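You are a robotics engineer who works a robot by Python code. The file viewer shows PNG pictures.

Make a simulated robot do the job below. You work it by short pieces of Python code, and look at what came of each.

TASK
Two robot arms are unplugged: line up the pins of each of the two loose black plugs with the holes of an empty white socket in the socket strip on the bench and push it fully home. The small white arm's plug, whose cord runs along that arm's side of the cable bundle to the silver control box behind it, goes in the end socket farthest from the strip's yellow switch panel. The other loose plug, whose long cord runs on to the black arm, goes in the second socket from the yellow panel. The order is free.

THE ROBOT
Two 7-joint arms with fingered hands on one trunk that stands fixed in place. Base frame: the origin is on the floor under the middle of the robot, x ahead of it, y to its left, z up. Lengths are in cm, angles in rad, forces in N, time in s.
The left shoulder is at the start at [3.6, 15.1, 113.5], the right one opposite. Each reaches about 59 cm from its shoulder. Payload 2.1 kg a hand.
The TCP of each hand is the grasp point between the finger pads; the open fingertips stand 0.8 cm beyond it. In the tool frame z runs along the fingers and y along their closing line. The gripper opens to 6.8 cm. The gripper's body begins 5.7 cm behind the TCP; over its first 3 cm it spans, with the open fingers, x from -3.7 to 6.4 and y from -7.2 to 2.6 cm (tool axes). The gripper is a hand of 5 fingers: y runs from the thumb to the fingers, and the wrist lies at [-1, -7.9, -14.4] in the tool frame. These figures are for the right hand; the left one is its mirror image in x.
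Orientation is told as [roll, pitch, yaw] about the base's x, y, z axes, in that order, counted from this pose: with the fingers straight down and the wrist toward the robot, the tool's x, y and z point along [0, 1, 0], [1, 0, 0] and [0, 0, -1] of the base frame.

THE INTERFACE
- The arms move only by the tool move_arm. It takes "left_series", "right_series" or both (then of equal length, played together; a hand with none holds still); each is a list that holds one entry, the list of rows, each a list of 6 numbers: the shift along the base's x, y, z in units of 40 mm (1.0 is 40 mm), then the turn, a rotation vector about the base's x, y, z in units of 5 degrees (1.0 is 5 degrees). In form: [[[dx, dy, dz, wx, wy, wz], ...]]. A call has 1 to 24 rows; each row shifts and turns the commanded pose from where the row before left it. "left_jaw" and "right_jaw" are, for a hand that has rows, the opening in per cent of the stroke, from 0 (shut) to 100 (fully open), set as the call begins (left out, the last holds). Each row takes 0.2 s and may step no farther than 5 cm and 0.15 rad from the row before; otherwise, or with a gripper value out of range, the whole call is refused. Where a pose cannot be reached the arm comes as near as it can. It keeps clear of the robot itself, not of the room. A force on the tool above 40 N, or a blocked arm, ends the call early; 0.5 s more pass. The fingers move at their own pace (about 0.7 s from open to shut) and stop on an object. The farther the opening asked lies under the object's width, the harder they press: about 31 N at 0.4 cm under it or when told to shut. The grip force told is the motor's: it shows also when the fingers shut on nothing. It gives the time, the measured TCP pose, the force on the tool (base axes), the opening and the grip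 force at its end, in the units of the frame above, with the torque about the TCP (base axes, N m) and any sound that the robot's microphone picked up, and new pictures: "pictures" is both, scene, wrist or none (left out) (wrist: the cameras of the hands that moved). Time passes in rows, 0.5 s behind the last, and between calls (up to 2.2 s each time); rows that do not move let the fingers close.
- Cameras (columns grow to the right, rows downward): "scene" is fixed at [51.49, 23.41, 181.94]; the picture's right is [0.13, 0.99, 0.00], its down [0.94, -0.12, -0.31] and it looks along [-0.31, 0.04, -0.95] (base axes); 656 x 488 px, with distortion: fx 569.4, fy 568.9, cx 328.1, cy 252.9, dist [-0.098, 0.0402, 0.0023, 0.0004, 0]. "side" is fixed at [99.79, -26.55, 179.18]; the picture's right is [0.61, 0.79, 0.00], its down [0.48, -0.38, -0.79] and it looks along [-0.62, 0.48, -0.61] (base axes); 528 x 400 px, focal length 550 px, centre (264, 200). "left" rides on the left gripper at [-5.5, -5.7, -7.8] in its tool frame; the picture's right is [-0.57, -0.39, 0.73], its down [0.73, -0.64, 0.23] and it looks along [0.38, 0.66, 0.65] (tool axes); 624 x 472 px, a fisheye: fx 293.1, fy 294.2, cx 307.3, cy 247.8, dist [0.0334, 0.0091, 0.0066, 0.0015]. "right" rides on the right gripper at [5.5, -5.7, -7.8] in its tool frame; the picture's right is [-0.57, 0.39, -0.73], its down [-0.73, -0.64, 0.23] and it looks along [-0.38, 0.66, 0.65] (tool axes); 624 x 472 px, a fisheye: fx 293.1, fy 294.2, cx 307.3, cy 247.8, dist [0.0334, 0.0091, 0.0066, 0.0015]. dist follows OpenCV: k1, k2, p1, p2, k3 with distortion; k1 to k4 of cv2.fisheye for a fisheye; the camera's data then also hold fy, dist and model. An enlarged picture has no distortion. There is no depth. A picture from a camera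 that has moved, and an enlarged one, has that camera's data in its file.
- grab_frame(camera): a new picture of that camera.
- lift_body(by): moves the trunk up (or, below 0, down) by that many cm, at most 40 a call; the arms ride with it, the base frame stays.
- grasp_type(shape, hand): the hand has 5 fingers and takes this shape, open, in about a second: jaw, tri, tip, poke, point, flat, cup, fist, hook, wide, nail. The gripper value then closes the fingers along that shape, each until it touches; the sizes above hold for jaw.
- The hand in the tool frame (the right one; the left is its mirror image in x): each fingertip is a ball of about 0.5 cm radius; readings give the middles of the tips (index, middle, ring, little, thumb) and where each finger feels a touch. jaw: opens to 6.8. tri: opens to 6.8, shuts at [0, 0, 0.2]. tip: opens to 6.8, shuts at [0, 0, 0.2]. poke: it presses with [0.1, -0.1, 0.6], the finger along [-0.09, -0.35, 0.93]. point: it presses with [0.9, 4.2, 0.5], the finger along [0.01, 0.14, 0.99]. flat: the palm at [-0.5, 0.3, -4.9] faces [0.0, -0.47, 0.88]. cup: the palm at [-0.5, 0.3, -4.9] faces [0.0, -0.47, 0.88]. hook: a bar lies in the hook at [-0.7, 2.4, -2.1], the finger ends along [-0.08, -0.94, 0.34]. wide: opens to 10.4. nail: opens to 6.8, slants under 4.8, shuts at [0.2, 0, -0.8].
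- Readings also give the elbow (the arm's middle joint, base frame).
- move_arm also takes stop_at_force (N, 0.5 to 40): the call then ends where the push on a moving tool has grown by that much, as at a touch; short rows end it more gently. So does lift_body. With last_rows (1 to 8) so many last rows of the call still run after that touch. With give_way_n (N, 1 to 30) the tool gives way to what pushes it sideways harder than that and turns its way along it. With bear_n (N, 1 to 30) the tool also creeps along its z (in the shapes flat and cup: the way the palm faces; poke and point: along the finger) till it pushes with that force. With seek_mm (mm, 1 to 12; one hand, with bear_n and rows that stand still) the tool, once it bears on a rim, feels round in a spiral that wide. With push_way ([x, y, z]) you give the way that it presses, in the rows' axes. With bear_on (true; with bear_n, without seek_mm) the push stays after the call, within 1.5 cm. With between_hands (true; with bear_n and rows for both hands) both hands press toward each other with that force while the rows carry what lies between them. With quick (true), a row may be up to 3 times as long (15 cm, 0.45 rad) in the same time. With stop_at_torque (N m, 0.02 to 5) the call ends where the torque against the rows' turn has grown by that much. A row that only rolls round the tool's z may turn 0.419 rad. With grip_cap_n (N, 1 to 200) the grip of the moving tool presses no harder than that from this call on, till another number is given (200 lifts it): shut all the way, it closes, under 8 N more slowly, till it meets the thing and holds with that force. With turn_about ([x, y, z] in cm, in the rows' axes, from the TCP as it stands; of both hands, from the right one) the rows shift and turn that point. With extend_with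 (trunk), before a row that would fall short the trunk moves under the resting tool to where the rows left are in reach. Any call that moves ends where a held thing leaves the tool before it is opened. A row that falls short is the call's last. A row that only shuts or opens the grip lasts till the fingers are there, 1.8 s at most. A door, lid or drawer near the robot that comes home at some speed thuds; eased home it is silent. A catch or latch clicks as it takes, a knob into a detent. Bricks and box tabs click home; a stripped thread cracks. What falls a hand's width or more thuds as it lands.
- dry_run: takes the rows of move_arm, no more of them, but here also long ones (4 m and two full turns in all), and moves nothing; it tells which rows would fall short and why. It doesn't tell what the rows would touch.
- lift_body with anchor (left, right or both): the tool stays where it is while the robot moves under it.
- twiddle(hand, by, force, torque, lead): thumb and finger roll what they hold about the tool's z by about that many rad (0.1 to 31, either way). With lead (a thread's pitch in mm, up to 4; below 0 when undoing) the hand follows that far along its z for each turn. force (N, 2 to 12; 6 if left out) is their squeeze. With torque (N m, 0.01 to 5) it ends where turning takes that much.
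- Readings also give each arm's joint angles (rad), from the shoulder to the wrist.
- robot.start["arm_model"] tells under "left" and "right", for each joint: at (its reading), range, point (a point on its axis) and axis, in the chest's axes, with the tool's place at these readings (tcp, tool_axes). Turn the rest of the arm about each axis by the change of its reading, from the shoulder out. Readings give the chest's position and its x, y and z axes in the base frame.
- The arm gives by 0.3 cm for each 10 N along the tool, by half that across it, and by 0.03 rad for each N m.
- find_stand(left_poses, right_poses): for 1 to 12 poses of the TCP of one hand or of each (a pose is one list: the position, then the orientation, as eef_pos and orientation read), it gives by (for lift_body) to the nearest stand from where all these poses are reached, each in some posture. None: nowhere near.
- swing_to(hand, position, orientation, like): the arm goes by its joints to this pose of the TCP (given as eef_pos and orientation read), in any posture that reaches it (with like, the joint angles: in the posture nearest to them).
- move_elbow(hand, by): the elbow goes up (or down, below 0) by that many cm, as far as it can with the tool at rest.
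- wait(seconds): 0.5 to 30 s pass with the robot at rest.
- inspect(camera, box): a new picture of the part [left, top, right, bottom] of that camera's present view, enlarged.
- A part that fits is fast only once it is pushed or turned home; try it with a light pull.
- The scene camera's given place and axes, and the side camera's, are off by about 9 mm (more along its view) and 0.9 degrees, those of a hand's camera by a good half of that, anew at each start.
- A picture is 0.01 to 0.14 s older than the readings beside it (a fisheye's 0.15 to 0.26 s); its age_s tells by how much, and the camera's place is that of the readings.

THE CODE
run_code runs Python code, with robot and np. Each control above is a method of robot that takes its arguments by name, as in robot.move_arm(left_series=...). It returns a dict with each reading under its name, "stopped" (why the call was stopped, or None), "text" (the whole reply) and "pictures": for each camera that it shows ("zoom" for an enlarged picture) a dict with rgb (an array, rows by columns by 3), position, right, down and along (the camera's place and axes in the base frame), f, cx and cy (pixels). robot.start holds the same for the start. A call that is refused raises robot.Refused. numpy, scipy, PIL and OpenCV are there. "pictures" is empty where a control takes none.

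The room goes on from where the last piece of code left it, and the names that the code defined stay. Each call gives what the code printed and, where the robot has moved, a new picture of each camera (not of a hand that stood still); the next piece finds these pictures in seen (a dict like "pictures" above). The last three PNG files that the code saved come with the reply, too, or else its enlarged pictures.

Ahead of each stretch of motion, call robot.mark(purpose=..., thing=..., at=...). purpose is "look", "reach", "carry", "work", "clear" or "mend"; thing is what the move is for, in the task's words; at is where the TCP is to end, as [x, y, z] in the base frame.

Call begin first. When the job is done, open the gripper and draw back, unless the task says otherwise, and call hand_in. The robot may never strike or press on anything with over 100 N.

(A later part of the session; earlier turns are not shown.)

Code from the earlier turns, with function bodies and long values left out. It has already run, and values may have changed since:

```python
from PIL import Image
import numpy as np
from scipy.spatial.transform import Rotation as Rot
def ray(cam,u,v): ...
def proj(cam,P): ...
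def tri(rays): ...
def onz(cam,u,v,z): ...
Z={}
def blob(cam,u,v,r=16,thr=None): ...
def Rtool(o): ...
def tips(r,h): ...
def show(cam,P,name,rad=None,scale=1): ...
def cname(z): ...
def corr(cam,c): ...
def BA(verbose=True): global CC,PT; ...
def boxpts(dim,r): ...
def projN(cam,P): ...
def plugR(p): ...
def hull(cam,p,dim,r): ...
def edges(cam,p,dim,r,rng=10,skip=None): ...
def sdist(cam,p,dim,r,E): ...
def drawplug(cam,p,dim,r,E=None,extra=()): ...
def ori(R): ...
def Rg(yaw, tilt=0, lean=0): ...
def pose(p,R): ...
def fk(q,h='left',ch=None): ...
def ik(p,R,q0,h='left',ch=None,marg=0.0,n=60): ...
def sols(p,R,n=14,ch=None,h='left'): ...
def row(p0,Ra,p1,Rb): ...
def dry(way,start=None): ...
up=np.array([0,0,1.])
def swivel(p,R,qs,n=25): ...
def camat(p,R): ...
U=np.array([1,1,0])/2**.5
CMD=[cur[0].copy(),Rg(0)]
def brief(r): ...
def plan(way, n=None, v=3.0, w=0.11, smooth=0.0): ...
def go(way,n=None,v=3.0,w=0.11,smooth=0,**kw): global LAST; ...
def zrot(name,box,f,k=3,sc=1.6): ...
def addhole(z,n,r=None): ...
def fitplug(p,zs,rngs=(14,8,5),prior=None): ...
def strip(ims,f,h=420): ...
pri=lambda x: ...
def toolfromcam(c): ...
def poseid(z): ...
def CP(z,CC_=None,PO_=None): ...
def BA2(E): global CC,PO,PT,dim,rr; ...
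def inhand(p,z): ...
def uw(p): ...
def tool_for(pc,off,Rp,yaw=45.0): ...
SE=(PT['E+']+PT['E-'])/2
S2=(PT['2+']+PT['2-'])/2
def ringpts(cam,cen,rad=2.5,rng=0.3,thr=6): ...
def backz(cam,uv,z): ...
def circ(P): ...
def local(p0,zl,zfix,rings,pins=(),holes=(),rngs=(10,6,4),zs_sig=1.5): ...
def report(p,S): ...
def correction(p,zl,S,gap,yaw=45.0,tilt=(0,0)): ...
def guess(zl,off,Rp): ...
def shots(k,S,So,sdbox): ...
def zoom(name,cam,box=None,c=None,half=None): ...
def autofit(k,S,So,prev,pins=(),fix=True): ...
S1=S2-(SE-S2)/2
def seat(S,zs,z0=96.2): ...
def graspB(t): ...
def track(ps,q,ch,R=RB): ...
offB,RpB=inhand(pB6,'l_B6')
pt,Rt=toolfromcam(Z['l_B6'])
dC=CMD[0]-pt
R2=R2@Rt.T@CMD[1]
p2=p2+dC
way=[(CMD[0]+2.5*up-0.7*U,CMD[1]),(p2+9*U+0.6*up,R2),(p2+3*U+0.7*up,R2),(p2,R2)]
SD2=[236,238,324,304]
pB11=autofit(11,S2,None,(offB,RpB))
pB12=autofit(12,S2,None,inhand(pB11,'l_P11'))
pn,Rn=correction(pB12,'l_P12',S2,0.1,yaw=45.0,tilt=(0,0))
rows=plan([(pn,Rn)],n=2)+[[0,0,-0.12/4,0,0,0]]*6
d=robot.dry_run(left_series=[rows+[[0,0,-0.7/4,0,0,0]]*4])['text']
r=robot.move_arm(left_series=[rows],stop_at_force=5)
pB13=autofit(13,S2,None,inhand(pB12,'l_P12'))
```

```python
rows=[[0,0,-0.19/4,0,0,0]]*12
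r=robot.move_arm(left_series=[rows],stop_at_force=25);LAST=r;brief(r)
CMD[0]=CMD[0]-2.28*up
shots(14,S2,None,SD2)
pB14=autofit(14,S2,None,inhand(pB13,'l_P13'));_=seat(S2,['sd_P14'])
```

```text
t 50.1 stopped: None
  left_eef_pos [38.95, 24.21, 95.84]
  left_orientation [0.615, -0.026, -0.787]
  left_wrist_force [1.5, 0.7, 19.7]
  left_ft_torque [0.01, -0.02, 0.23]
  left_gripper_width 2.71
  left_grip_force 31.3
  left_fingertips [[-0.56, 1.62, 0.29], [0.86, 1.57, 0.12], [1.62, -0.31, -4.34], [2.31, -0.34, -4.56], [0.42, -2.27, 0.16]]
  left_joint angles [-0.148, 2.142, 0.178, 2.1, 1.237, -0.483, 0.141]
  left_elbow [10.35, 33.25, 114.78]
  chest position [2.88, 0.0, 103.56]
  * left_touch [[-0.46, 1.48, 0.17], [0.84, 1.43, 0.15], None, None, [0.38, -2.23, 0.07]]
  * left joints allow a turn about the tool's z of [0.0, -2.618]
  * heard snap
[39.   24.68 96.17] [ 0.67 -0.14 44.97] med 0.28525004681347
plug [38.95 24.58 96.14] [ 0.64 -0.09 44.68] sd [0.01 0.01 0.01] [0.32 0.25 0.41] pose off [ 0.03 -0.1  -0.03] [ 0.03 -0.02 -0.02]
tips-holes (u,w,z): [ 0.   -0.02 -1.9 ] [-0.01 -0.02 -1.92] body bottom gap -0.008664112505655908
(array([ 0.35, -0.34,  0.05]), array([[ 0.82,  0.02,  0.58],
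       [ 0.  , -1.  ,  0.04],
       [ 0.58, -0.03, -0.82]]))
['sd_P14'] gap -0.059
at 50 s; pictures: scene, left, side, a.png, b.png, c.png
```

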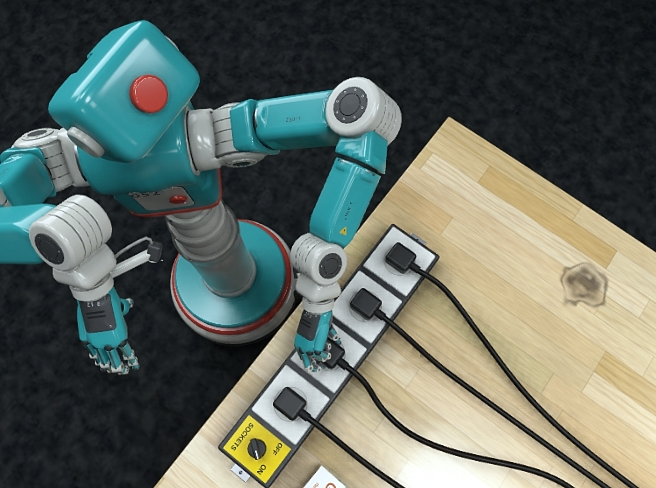

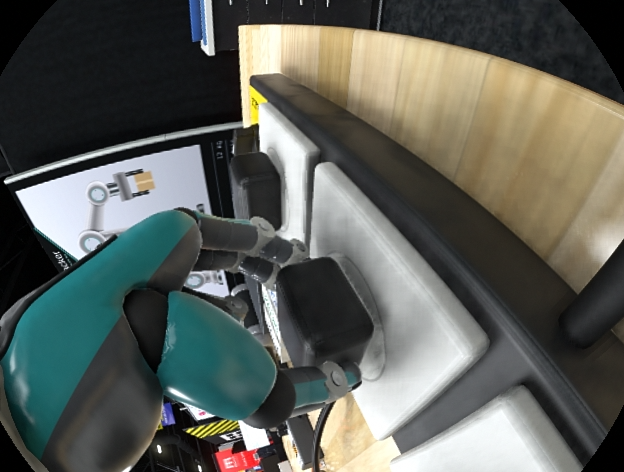

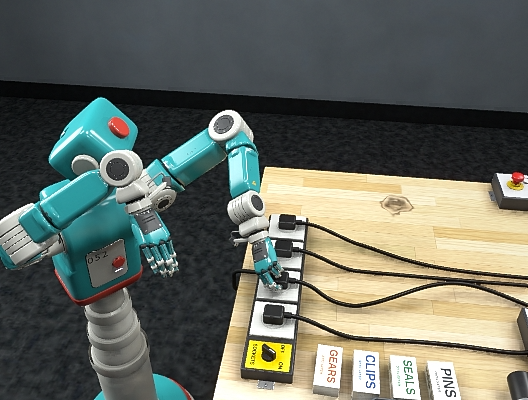

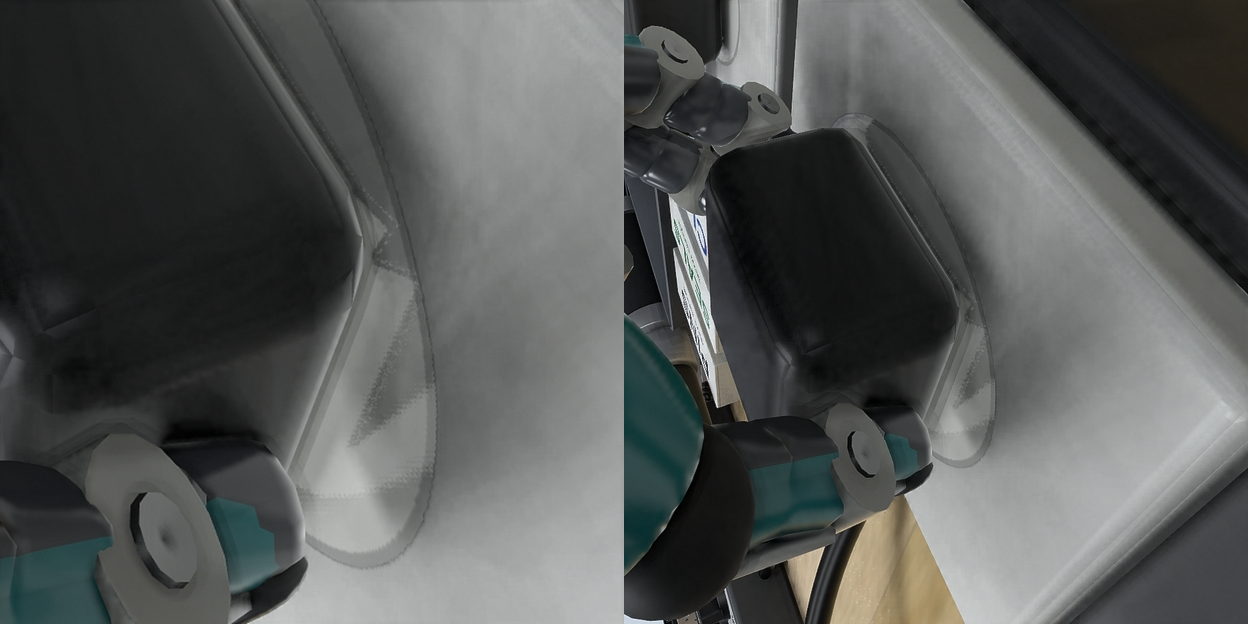

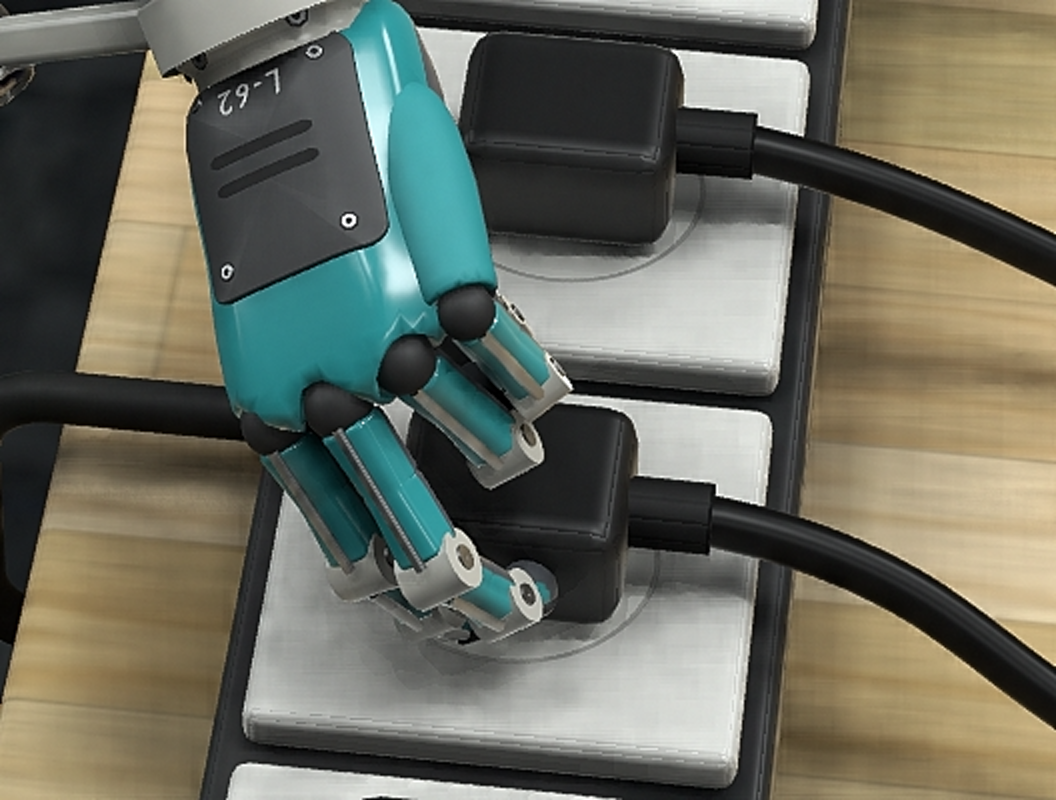

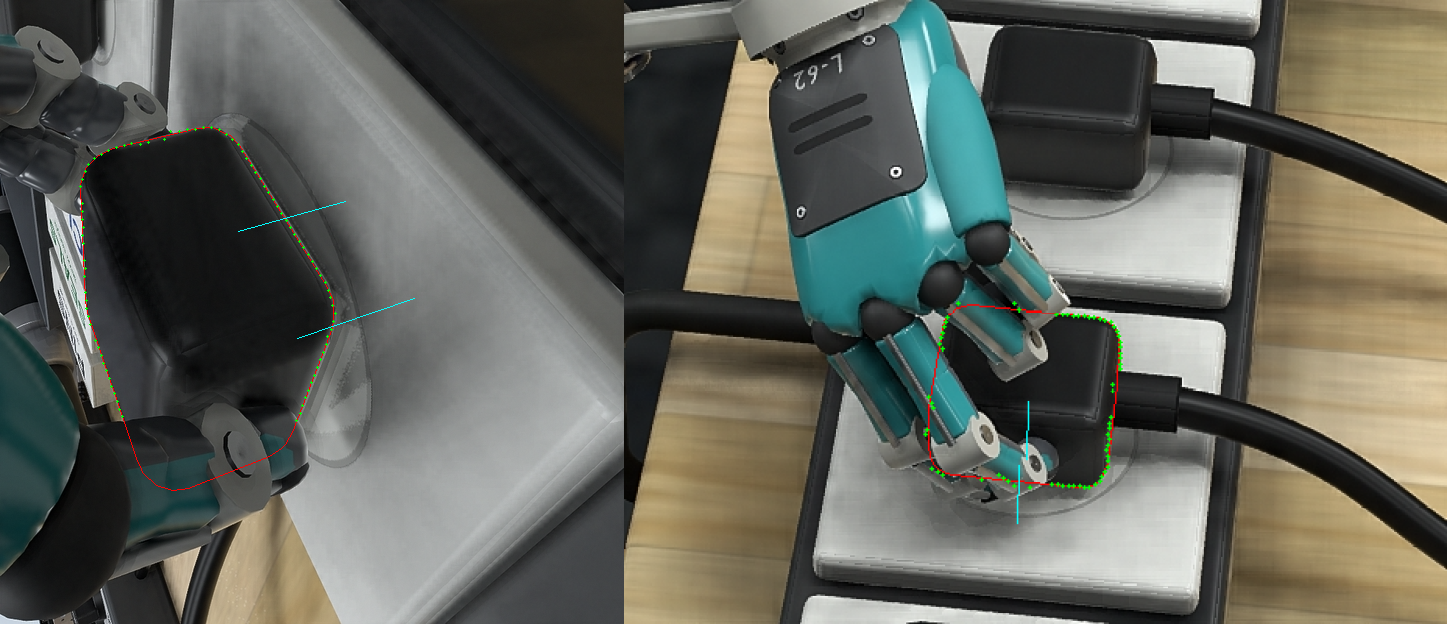

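```python
p0_=CMD[0]+0.7*up;pend=p0_+11*up-2*U
robot.mark(purpose='clear',thing="black arm's plug",at=[float(v) for v in pend])
r=go([(p0_,CMD[1])],n=2)
Rend=Rg(-40,22)
rows=[[0]*6]*3+plan([(p0_+4*up-0.5*U,CMD[1]),(pend,Rend)],v=2.2,smooth=1)
d=robot.dry_run(left_series=[rows])['text'];print(d);assert d.startswith('every')
r=robot.move_arm(left_series=[rows],left_jaw=100);brief(r);CMD[0]=pend;CMD[1]=Rend
zoom('sd_f2','side',[236,248,324,314]);zoom('sd_fE','side',[245,190,333,256]);zoom('sd_f1','side',[230,280,318,346])
strip(seat(S2,['sd_f2'])+seat(SE,['sd_fE'])+seat(S1,['sd_f1']),'a.png',480)
zoom('sc_f','scene',[200,215,470,488]);Image.fromarray(Z['sc_f']['rgb']).save('b.png')
```

```text
t 51.0 stopped: None
  left_eef_pos [38.93, 24.33, 96.17]
  left_orientation [0.611, -0.02, -0.79]
  left_wrist_force [0.4, -0.3, 5.1]
  left_ft_torque [0.02, 0.0, 0.07]
  left_gripper_width 2.62
  left_grip_force 30.4
  left_fingertips [[-0.56, 1.6, 0.12], [0.67, 1.64, 0.23], [1.62, -0.31, -4.34], [2.31, -0.34, -4.56], [0.14, -2.33, 0.06]]
  left_joint angles [-0.133, 2.155, 0.169, 2.093, 1.286, -0.478, 0.106]
  left_elbow [10.29, 33.23, 115.05]
  chest position [3.06, 0.05, 103.56]
  * left_touch [[-0.68, 1.38, 0.24], [0.73, 1.49, 0.17], None, None, [0.23, -2.17, 0.14]]
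  * left joints allow a turn about the tool's z of [0.0, -2.618]
every row is in reach
left fingertips at the last pose, as now bent (base frame): [[38.7, 21.6, 106.6], [39.5, 22.5, 107.1], [37.5, 23.2, 111.6], [37.9, 23.6, 112.2], [36.1, 24.7, 107.0]]
t 59.2 stopped: None
  left_eef_pos [37.73, 22.94, 106.98]
  left_orientation [0.385, 0.002, -0.697]
  left_wrist_force [-1.0, 0.2, 0.1]
  left_ft_torque [-0.01, 0.01, 0.06]
  left_gripper_width 6.36
  left_grip_force 0.0
  left_fingertips [[-0.47, 3.82, 0.18], [0.6, 3.76, 0.15], [1.81, -0.42, -3.72], [2.43, -0.58, -4.06], [0.0, -3.9, 0.07]]
  left_joint angles [-0.04, 2.276, 0.452, 1.754, 2.126, -0.911, -0.347]
  left_elbow [9.2, 31.02, 118.07]
  chest position [3.27, 0.15, 103.53]
  * left joints allow a turn about the tool's z of [1.396, -2.094]
['sd_f2'] gap -0.037
['sd_fE'] gap -0.024
['sd_f1'] gap 0.01
at 59 s; pictures: scene, left, side, a.png, b.png
```

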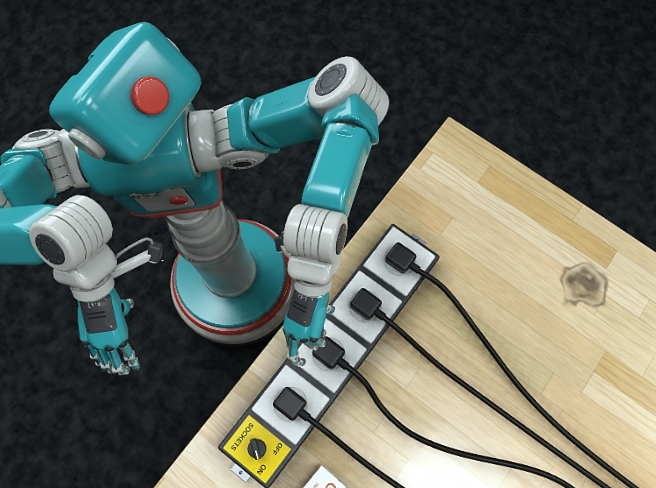

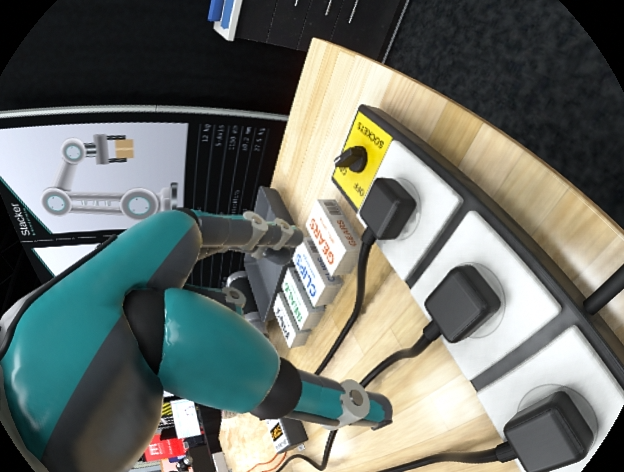

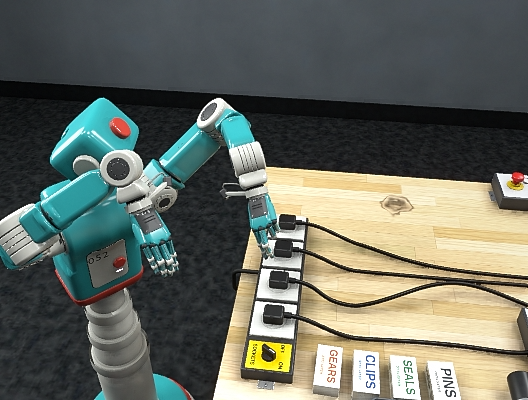

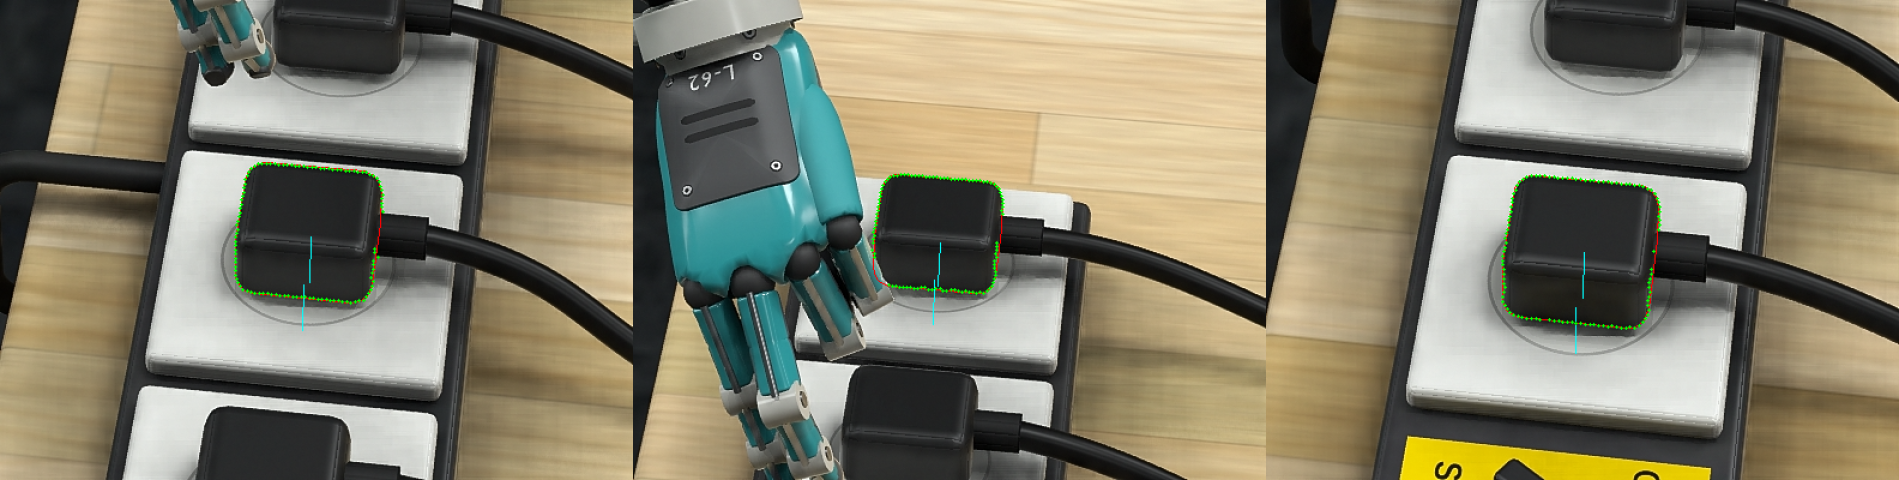

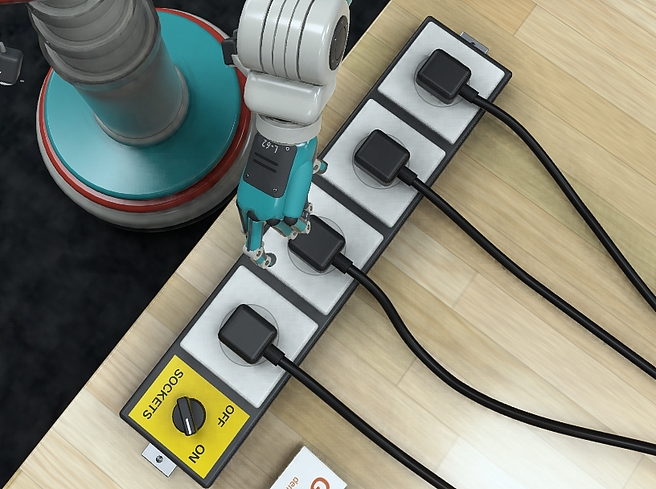

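Request:
hand_in()

```text
Handed in.
```

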